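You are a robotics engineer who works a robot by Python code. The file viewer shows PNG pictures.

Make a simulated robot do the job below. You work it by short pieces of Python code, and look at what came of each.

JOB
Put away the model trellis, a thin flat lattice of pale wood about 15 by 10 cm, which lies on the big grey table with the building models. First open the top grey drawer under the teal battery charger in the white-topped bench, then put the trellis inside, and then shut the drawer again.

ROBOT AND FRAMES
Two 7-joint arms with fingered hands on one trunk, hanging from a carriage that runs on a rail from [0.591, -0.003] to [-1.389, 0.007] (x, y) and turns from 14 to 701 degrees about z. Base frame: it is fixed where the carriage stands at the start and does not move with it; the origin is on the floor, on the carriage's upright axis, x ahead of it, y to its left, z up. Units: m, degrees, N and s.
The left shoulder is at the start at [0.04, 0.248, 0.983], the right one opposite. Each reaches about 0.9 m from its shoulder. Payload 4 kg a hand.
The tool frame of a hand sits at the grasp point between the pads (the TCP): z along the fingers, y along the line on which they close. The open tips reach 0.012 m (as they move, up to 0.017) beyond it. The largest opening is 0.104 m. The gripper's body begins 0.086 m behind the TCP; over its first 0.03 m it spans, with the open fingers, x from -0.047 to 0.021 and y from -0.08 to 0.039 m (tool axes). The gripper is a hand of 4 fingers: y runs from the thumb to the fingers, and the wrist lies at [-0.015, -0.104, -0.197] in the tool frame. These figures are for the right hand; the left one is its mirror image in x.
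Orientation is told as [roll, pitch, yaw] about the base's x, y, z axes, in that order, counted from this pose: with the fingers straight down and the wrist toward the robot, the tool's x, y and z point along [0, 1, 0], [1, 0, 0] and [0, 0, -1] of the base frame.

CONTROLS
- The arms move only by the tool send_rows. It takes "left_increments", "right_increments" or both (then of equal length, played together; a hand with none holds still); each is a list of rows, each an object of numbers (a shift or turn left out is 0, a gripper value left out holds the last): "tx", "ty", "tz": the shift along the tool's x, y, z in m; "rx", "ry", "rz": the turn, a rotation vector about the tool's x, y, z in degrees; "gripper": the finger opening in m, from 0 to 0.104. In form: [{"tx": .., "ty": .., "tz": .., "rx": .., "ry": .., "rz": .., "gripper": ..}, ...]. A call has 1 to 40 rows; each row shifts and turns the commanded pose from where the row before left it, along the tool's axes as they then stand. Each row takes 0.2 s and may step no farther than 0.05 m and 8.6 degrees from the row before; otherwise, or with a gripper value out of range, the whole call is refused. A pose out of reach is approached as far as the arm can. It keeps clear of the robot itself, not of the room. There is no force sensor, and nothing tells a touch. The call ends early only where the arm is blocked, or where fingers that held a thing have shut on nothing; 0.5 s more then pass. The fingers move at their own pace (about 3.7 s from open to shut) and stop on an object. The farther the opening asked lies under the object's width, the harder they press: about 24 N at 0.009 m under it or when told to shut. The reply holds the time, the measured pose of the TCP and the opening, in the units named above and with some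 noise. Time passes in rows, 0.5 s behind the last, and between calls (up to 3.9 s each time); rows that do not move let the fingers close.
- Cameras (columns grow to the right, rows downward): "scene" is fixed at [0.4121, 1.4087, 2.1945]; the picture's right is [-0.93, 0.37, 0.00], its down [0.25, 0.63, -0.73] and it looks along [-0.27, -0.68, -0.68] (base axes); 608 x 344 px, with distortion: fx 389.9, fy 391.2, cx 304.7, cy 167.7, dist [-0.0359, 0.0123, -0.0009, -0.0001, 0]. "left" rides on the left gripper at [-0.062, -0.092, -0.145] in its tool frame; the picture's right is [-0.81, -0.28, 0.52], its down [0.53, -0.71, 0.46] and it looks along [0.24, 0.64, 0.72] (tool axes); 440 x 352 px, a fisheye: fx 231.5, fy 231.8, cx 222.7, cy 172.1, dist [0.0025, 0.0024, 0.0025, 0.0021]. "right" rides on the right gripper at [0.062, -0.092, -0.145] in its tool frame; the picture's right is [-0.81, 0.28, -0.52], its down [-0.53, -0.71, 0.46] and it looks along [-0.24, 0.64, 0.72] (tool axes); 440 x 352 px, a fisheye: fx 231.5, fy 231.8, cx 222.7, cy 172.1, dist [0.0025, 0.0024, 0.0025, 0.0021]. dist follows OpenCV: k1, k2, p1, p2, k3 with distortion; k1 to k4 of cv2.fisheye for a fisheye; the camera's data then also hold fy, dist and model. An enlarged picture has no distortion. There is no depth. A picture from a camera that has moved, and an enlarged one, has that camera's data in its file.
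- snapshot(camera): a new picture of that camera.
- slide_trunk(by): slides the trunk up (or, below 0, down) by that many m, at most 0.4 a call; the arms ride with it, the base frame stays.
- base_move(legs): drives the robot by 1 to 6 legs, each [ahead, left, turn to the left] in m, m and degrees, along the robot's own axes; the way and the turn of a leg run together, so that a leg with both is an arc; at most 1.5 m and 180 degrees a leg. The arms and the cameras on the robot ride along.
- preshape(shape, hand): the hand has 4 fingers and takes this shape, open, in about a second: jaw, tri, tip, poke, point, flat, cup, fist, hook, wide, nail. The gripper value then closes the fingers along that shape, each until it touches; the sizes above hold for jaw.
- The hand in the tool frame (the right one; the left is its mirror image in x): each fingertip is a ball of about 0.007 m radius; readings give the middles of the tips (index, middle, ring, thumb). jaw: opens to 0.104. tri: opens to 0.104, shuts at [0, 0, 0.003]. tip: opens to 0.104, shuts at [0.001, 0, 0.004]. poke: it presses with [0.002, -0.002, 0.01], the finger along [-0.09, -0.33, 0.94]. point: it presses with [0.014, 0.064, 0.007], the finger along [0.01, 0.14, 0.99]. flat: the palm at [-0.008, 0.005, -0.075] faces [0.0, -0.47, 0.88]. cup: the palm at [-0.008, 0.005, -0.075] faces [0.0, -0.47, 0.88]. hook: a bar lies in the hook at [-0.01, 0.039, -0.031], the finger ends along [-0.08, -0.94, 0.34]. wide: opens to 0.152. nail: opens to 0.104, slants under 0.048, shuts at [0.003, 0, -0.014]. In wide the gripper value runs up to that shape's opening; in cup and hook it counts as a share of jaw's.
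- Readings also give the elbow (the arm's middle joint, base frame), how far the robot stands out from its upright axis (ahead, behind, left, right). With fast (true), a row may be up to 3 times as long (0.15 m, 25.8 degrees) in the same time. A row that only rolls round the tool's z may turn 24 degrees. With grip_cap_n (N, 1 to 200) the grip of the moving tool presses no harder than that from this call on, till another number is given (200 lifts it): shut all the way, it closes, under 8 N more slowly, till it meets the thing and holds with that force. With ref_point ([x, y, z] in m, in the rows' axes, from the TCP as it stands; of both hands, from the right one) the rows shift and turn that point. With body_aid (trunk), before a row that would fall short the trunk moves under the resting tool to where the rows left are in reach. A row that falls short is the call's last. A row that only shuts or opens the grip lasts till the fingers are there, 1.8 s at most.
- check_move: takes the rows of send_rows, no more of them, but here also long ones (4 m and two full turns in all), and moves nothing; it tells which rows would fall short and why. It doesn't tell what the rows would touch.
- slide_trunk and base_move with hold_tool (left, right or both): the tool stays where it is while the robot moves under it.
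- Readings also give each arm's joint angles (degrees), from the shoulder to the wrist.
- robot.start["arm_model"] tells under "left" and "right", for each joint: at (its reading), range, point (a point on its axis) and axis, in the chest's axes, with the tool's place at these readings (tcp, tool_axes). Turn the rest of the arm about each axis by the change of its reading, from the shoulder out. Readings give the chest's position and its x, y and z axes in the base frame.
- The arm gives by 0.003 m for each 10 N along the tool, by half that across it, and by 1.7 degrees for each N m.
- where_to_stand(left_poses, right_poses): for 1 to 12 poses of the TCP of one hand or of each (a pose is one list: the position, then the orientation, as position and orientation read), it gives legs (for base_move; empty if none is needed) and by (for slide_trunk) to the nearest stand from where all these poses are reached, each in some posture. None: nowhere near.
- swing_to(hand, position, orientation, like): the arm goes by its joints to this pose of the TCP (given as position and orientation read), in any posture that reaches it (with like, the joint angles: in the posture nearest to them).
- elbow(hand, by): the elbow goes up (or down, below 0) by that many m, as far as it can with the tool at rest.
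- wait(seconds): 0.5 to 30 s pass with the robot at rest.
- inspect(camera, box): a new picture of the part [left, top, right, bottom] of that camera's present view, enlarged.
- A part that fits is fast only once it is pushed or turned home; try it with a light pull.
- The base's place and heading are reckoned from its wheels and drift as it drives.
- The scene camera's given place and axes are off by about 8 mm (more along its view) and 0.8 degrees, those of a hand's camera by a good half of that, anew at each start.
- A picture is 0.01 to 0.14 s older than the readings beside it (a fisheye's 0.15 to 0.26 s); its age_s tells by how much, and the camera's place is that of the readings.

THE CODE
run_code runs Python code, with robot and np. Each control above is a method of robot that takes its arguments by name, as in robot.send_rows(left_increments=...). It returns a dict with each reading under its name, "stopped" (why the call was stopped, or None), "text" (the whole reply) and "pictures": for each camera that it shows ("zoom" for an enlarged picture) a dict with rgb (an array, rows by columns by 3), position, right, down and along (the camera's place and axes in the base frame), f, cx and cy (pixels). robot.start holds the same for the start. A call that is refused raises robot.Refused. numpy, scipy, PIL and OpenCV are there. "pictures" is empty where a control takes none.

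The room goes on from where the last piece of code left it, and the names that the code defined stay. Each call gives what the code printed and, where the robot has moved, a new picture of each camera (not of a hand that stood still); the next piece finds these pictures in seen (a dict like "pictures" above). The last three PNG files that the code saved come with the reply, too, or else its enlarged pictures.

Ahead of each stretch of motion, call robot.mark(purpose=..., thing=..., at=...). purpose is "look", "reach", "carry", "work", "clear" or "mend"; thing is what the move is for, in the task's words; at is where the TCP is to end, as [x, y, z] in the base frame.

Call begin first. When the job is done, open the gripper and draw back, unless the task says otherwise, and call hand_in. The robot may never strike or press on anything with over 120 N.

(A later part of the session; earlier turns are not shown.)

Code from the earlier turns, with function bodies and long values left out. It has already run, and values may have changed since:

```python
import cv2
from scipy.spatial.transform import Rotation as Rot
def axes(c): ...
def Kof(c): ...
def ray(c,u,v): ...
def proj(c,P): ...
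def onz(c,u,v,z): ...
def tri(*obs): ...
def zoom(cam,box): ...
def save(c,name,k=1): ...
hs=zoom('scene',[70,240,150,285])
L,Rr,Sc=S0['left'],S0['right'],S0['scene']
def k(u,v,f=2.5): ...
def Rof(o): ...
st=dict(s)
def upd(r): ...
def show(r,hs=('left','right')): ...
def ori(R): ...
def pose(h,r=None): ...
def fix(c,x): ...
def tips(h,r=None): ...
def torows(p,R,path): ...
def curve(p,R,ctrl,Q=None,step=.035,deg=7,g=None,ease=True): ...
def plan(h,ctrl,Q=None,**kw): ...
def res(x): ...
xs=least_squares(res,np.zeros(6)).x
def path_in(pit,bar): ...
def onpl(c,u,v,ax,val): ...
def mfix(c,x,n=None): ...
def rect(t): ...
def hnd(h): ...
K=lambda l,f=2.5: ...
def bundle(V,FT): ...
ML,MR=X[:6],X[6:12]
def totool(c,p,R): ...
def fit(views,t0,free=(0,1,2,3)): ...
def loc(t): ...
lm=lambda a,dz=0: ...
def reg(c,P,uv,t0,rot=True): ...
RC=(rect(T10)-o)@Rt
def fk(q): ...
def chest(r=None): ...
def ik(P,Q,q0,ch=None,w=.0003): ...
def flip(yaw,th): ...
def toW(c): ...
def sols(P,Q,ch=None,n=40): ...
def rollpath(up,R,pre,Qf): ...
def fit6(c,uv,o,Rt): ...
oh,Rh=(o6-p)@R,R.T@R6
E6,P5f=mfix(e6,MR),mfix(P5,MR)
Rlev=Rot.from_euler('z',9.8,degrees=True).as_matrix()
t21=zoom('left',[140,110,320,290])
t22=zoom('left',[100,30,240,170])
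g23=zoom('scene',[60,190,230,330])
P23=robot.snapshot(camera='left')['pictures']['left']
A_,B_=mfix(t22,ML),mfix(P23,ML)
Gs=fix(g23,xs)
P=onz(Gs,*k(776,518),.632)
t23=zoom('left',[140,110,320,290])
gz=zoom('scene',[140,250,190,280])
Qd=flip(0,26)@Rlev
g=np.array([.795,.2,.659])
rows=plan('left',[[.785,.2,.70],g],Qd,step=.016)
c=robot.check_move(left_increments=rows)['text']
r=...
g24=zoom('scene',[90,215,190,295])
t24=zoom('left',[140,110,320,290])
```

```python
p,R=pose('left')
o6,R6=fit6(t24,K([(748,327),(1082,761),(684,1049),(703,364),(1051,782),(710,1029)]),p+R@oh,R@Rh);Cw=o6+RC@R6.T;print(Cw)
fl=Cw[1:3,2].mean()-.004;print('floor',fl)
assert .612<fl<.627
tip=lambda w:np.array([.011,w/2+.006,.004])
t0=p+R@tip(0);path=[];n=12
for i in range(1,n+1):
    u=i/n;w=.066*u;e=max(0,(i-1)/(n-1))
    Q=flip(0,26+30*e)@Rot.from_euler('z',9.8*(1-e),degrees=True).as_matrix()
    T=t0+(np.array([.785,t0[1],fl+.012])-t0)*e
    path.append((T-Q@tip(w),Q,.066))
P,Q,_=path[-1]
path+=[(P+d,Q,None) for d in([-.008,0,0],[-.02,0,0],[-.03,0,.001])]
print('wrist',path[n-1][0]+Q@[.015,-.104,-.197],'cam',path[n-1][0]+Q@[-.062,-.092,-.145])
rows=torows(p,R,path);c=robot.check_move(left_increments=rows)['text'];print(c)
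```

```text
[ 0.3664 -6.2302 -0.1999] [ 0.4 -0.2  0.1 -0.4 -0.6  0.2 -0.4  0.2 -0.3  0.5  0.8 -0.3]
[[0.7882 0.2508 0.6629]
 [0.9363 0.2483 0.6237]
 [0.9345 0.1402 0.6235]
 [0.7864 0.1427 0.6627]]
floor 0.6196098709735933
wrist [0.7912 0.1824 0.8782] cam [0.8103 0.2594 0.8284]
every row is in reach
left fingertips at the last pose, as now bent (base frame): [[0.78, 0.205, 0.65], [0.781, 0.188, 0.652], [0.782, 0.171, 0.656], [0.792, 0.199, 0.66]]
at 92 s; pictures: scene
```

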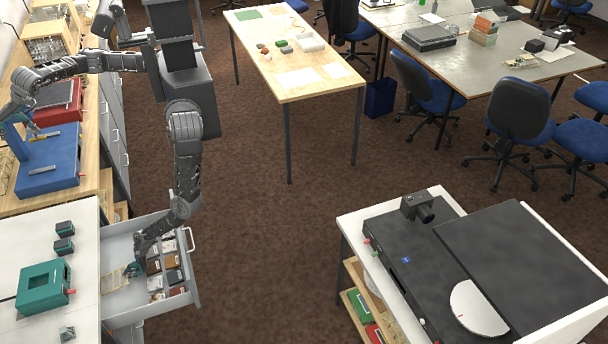

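```python
path=[]
for i in range(1,n+1):
    w=.066*i/n;e=max(0,(i-1)/(n-1))
    Q=flip(0,26+27*e)@Rot.from_euler('z',9.8*(1-e),degrees=True).as_matrix()
    T=t0+(np.array([.779,t0[1],fl+.012])-t0)*e
    path.append((T-Q@tip(w),Q,max(w,.013)))
P,Q,_=path[-1]
path+=[(P+d,Q,None) for d in([-.007,0,0],[-.016,0,0],[-.024,0,.001])]
robot.mark(purpose='carry',thing='model trellis',at=list(map(float,path[-1][0])))
r=upd(robot.send_rows(left_increments=torows(p,R,path)));show(r,['left']);print(r['left_fingertips'],tips('left'))
g25=zoom('scene',[90,215,190,295]);save(g25,'a.png',2.5)
t25=zoom('left',[130,100,380,350]);save(t25,'b.png',2.5)
```

```text
stopped None t 95.6 base [0.334, -0.0007, -1.0] chest [0.3343, -0.0019, 1.4023]
left [0.7832, 0.1982, 0.6578] [0.2, 37.0, -179.6] 0.0662 [18.6, 13.0, -46.3, 47.0, 27.7, -54.4, -152.5] [0.5015, 0.2947, 1.1043]
[[-0.0058, 0.0395, 0.0038], [0.011, 0.0405, 0.0036], [0.0276, 0.0398, -0.0004], [-0.0005, -0.0412, 0.0031]] [[0.7539 0.2038 0.631 ]
 [0.7531 0.187  0.6306]
 [0.7513 0.1704 0.6342]
 [0.818  0.1989 0.6801]]
at 96 s; pictures: scene, left, a.png, b.png
```

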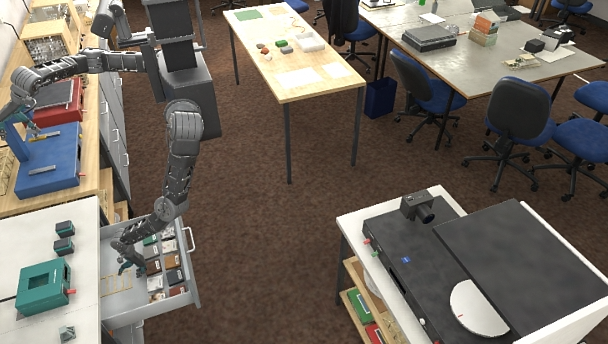

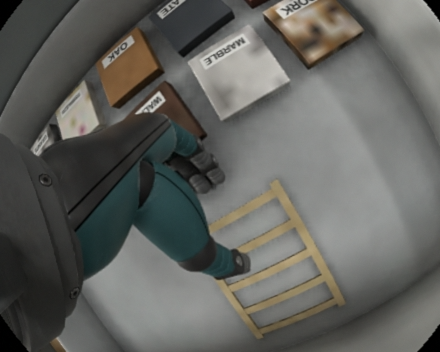

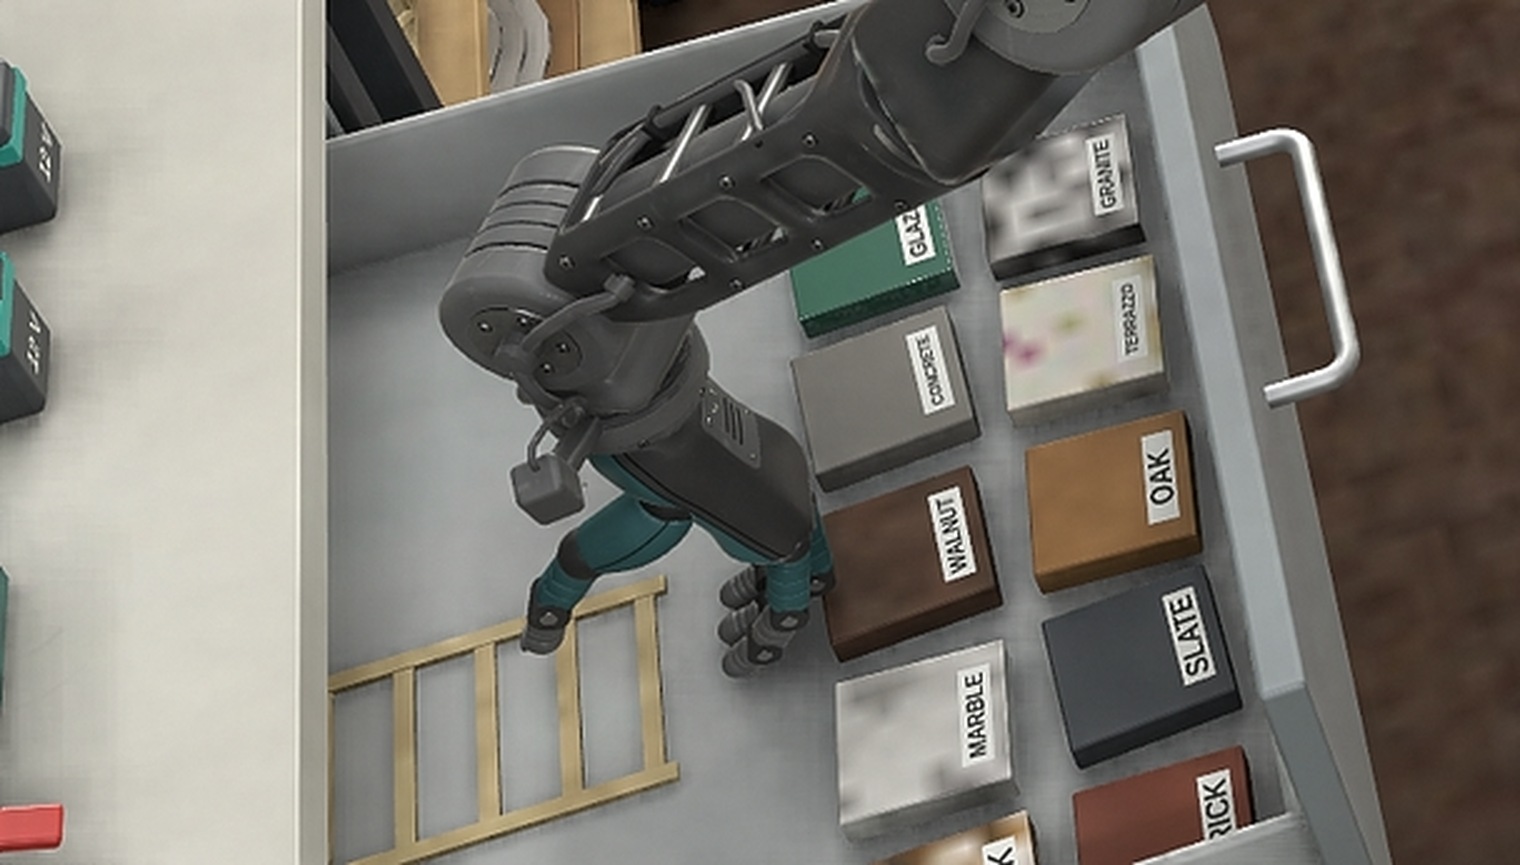

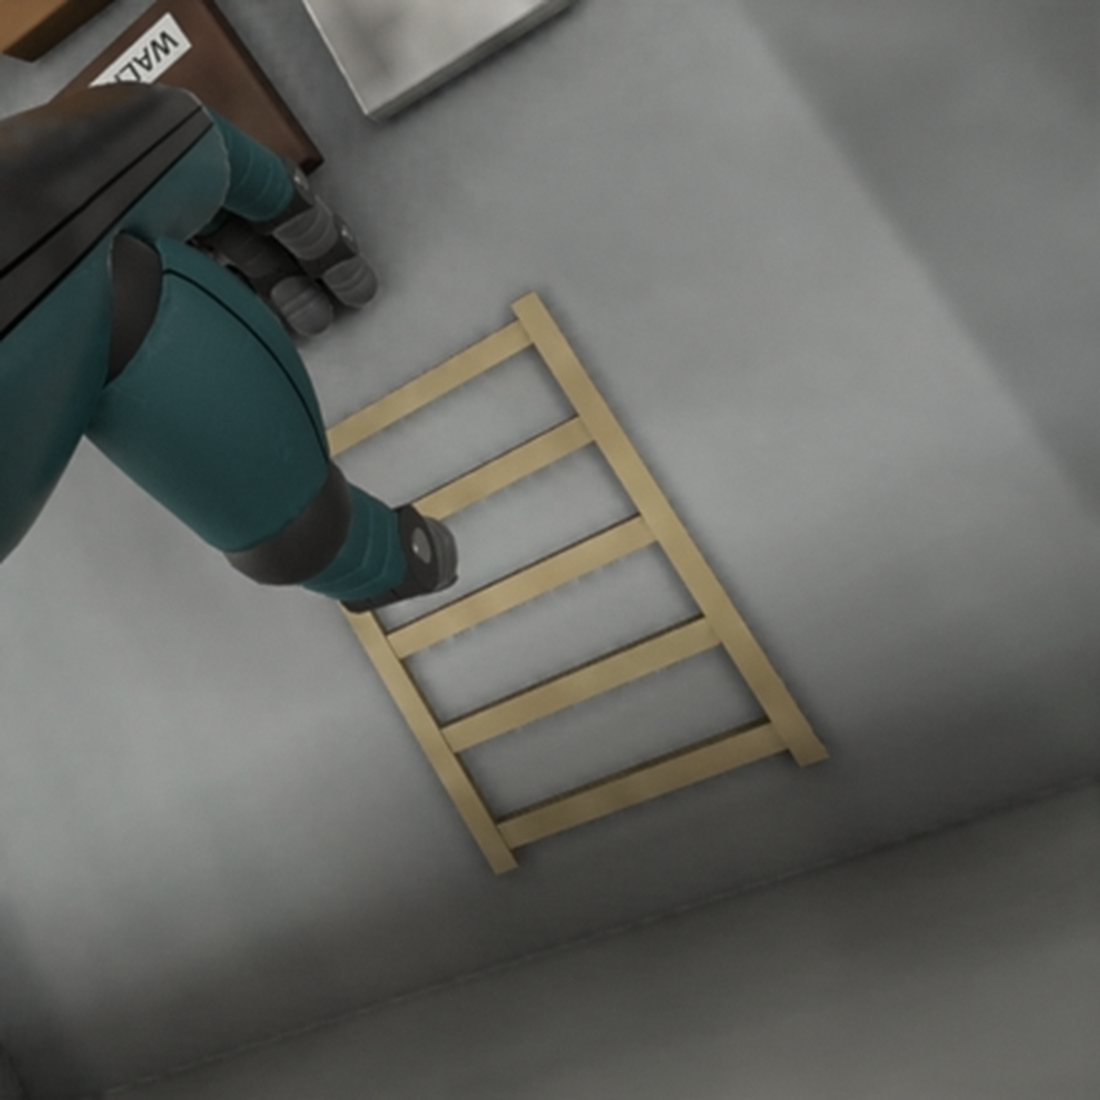

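```python
p,R=pose('left');Qp=flip(0,10);g=np.array([.475,.30,.755])
path=curve(p,R,[[.77,.2,.86],[.66,.24,.99],[.44,.30,.98],[.45,.30,.84],g],Qp,step=.04,g=.0)
q=np.array(st['left_joint angles'])
H=np.array([[0,.012,.012],[0,-.016,.012],[0,.04,-.03],[0,.045,-.086],[0,0,-.14],[0,-.06,-.22]])
dm=[]
for i,(P,Q,_) in enumerate(path):
    w=max(0,.066-.005*i)/2;Hh=H+np.array([[0,w,0],[0,-w,0],[0,w*.6,0],[0,0,0],[0,0,0],[0,0,0]]);W=Hh@Q.T+P
    dm.append(np.hypot(np.maximum(0,np.abs(W[:,0]-.521)-.01),np.maximum(0,W[:,2]-.826)).min())
print(np.round(dm,3))
rows=torows(p,R,path);c=robot.check_move(left_increments=torows(p,R,path+curve(g,Qp,[[.86,.30,.755]],step=.04)))['text'];print(c)
if c.startswith('every') and min(dm)>.025:
    robot.mark(purpose='reach',thing='top grey drawer',at=list(map(float,g)))
    r=upd(robot.send_rows(left_increments=rows));show(r,['left']);print(tips('left'))
    g26=zoom('scene',[90,190,260,330]);save(g26,'a.png',2)
```

```text
[0.162 0.158 0.151 0.142 0.133 0.117 0.103 0.093 0.088 0.084 0.075 0.074
 0.07  0.06  0.042 0.035 0.031 0.029 0.026 0.021]
every row is in reach
left fingertips at the last pose, as now bent (base frame): [[0.857, 0.306, 0.716], [0.857, 0.289, 0.716], [0.853, 0.273, 0.717], [0.87, 0.3, 0.796]]
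at 96 s; pictures: scene
```

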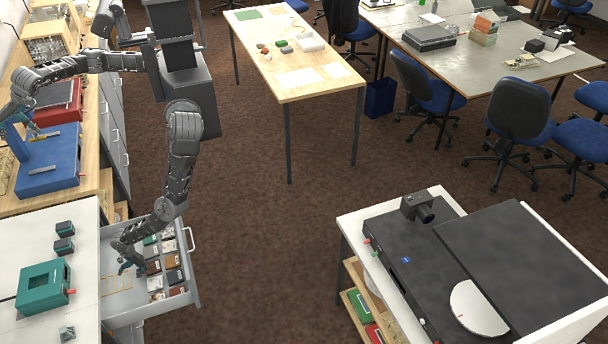

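```python
robot.mark(purpose='reach',thing='top grey drawer',at=list(map(float,g)))
r=upd(robot.send_rows(left_increments=rows));show(r,['left']);print(tips('left'),r['left_fingertips'])
if not r['stopped'] and np.linalg.norm(np.array(r['left_position'])-g)<.008:
    robot.mark(purpose='work',thing='top grey drawer',at=[.86,.30,.755])
    v=np.array([10,10,10,14,19,24,28,30,30,30,30,30,30,27,23,19,15,11,7.]);xx=g[0]+np.cumsum(v)/v.sum()*(.845-g[0])
    r=upd(robot.send_rows(left_increments=torows(g,Qp,[(np.array([x,g[1],g[2]]),Qp,None) for x in xx])));show(r,['left']);print(tips('left'),r['left_fingertips'])
g27=zoom('scene',[70,240,150,285]);save({'rgb':np.vstack([hs['rgb'],g27['rgb']])},'a.png',1.6)
g27b=zoom('scene',[60,190,230,330]);save(g27b,'b.png',2)
```

```text
stopped None t 100.1 base [0.334, -0.0007, -1.0] chest [0.3341, -0.0017, 1.402]
left [0.4767, 0.2998, 0.7553] [-0.3, 79.8, 179.4] 0.0001 [-39.3, 43.8, -46.8, 91.6, -79.4, -42.3, -54.5] [0.2416, 0.4551, 1.1936]
[[0.4789 0.3062 0.7532]
 [0.4806 0.2884 0.7522]
 [0.4758 0.273  0.7511]
 [0.4818 0.2991 0.7632]] [[-0.0064, 0.0017, 0.0025], [0.0114, 0.0023, 0.0044], [0.0268, 0.0042, 0.0], [0.0007, -0.0087, 0.0036]]
stopped None t 104.5 base [0.334, -0.0007, -1.0] chest [0.3338, -0.0018, 1.402]
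left [0.8421, 0.3007, 0.7549] [-0.1, 79.7, 179.7] 0.0001 [8.4, 35.5, -53.0, 70.6, -22.5, -25.6, -98.9] [0.4404, 0.4132, 1.129]
[[0.8453 0.3062 0.7509]
 [0.845  0.2898 0.752 ]
 [0.8413 0.2739 0.7508]
 [0.8439 0.2989 0.7564]] [[-0.0055, 0.0034, 0.0039], [0.0109, 0.0023, 0.0034], [0.0268, 0.0042, 0.0], [0.0018, -0.0018, 0.0015]]
at 105 s; pictures: scene, left, a.png, b.png
```

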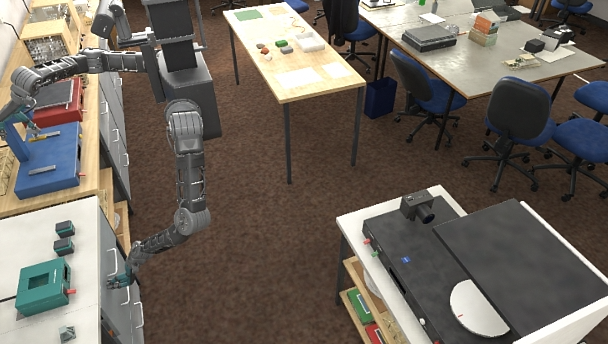

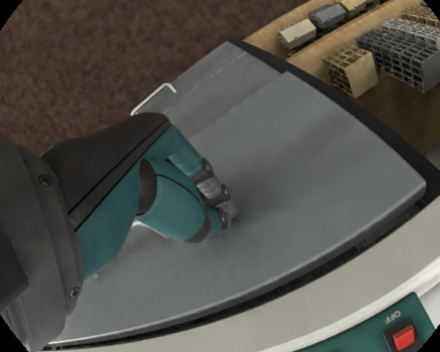

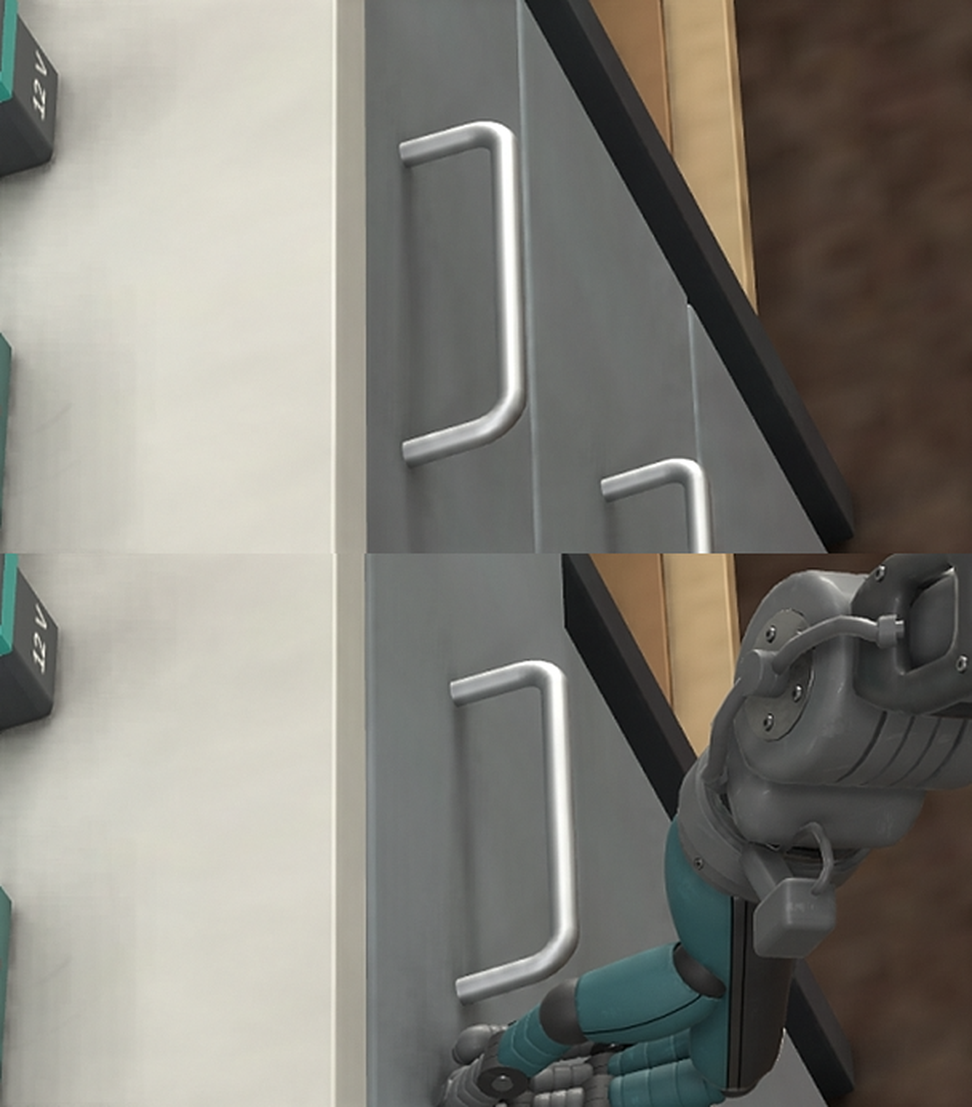

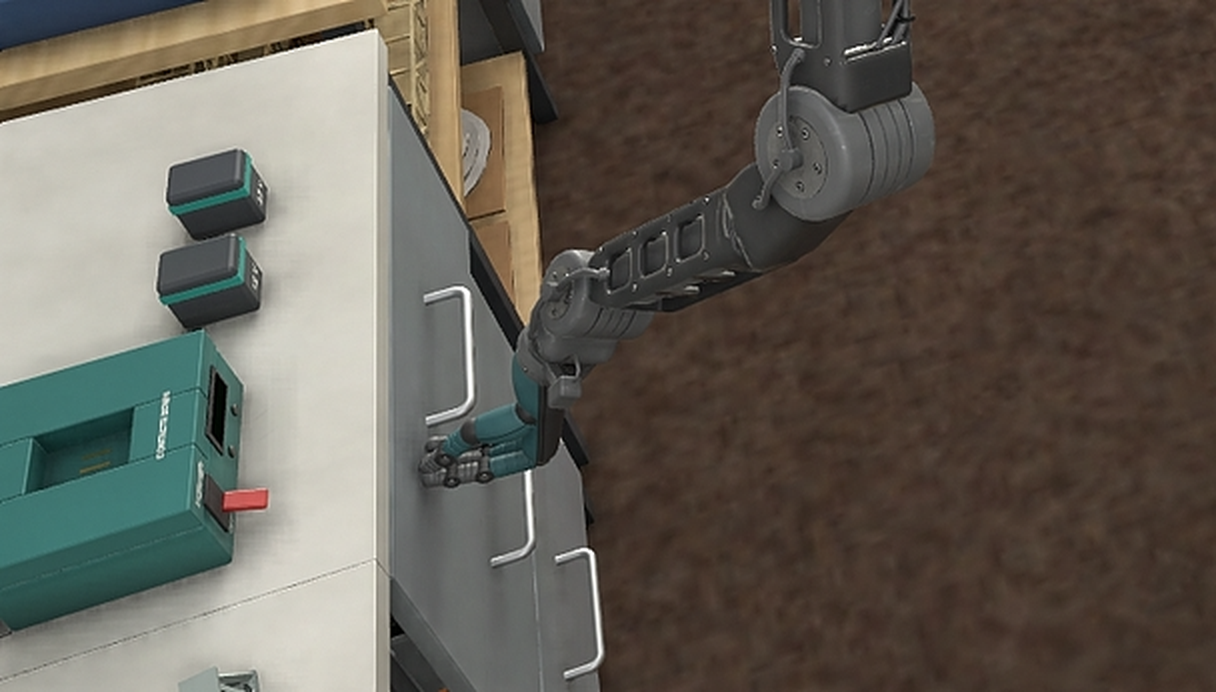

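```python
Hs=fix(hs,xs);rem=onz(Hs,*k(401,154,1.6),.729)[0]-onz(Hs,*k(451,692-553.6,1.6),.729)[0];print(rem)
p,R=pose('left')
r=upd(robot.send_rows(left_increments=plan('left',[p+[rem+.0035,0,0]],step=.007)));show(r,['left']);print(r['left_fingertips'])
g28=zoom('scene',[70,240,150,285]);save({'rgb':np.vstack([hs['rgb'],g28['rgb']])},'a.png',1.6)
def shift(c):
    t=hs['rgb'][68:130,244:322].astype('uint8');m=cv2.matchTemplate(c['rgb'][40:160,220:380].astype('uint8'),t,cv2.TM_CCOEFF_NORMED);_,v,_,l=cv2.minMaxLoc(m);return v,l[0]-24,l[1]-28
print(shift(g27),shift(g28))
```

```text
0.01784738298604993
stopped None t 105.7 base [0.3339, -0.0007, -1.0] chest [0.3334, -0.002, 1.4031]
left [0.8607, 0.3002, 0.7562] [-0.5, 79.7, 179.2] 0.0001 [11.8, 34.2, -54.6, 67.3, -19.7, -24.8, -100.5] [0.4545, 0.4043, 1.1324]
[[-0.0062, 0.0042, 0.0039], [0.0109, 0.0023, 0.0034], [0.0268, 0.0042, 0.0], [0.0018, -0.0018, 0.0015]]
(0.9883717894554138, 32, -9) (0.995606541633606, 0, 0)
at 106 s; pictures: scene, left, a.png
```

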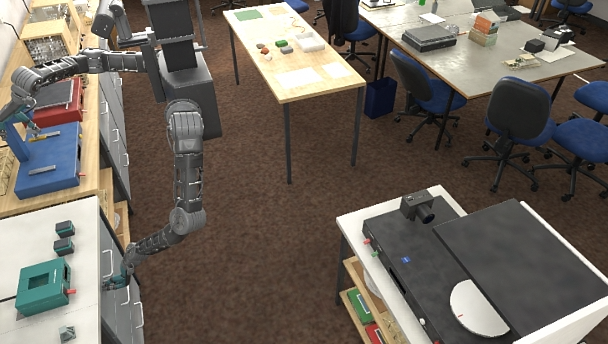

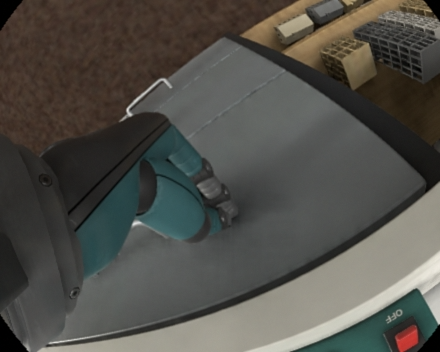

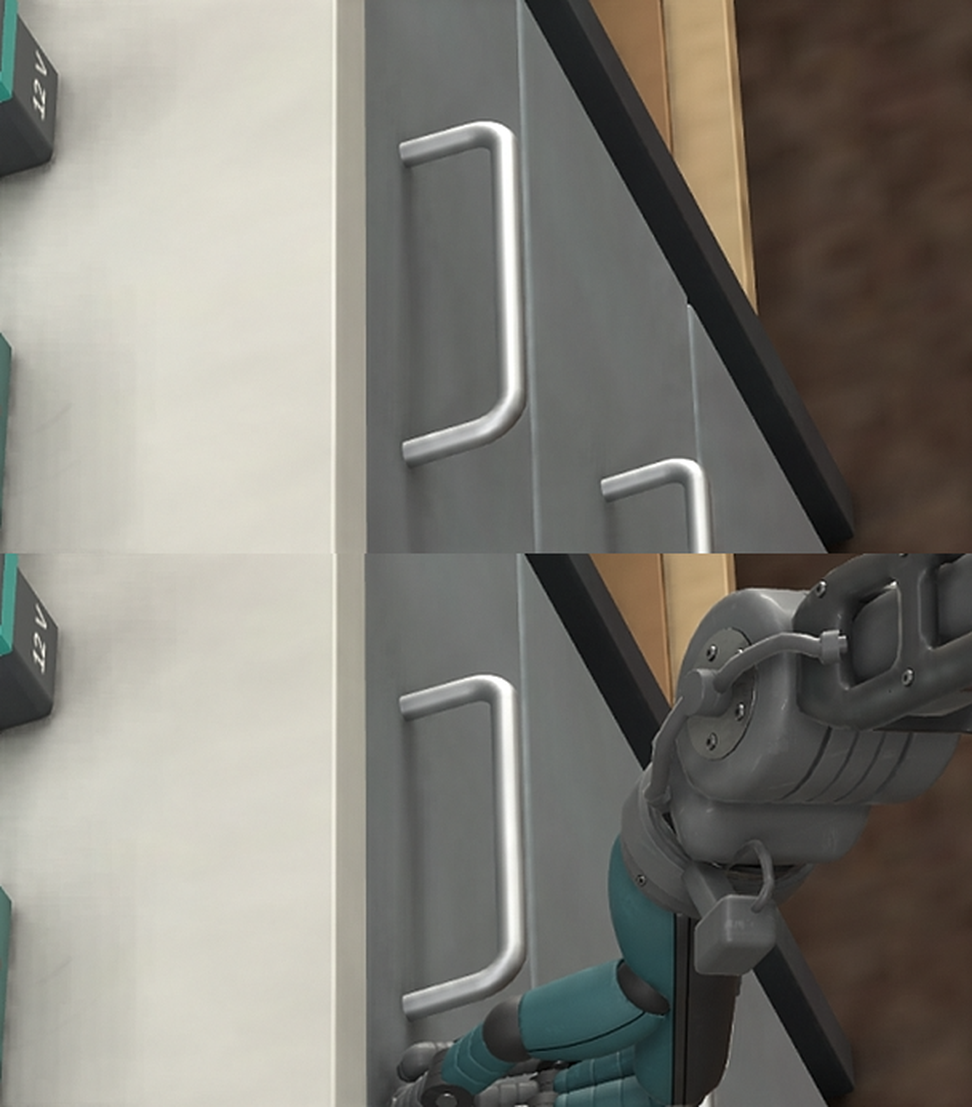

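```python
p,R=pose('left');g=p+[-.17,0,.03];robot.mark(purpose='clear',thing='top grey drawer',at=list(map(float,g)))
rows=plan('left',[p+[-.08,0,0],g],step=.02)
for w in rows[2:]:w['gripper']=.104
r=upd(robot.send_rows(left_increments=rows));show(r)
g29=zoom('scene',[70,240,150,285]);print(shift(g29))
e=robot.snapshot(camera='scene')['pictures']['scene'];save({'rgb':np.vstack([Sc['rgb'],e['rgb']])},'a.png',1.8)
```

```text
stopped None t 108.3 base [0.334, -0.0007, -1.0] chest [0.3341, 0.0004, 1.4022]
left [0.6961, 0.2992, 0.783] [-0.3, 79.7, 179.5] 0.0992 [-15.6, 45.7, -46.0, 94.7, -38.8, -34.4, -87.1] [0.3355, 0.4653, 1.1632]
right [0.9636, -0.0612, 1.3269] [-0.1, 0.0, -0.7] 0.1036 [92.7, 24.2, -75.0, 87.1, -120.8, 87.9, -120.8] [0.6757, -0.3619, 1.4253]
(0.9953116178512573, 0, 0)
at 108 s; pictures: scene, left, a.png
```

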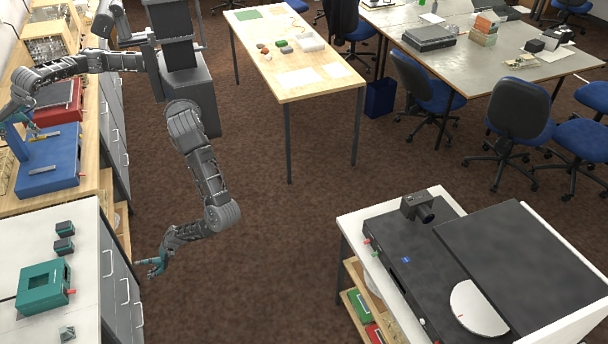

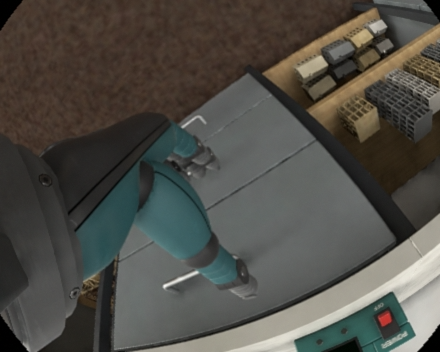

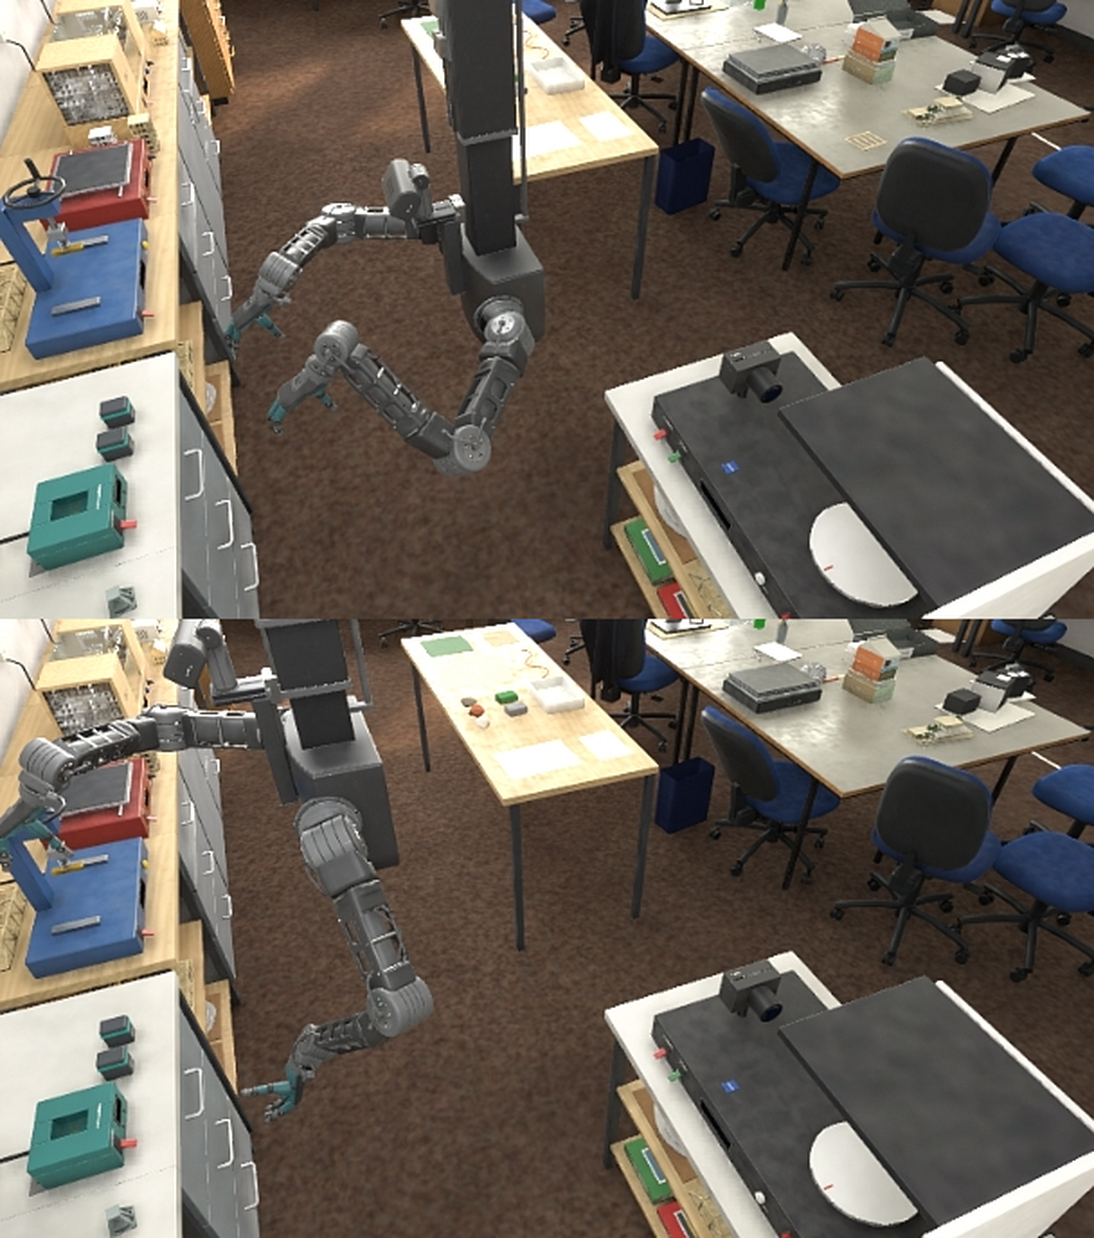

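Request:
hand_in()

```text
Handed in.
```

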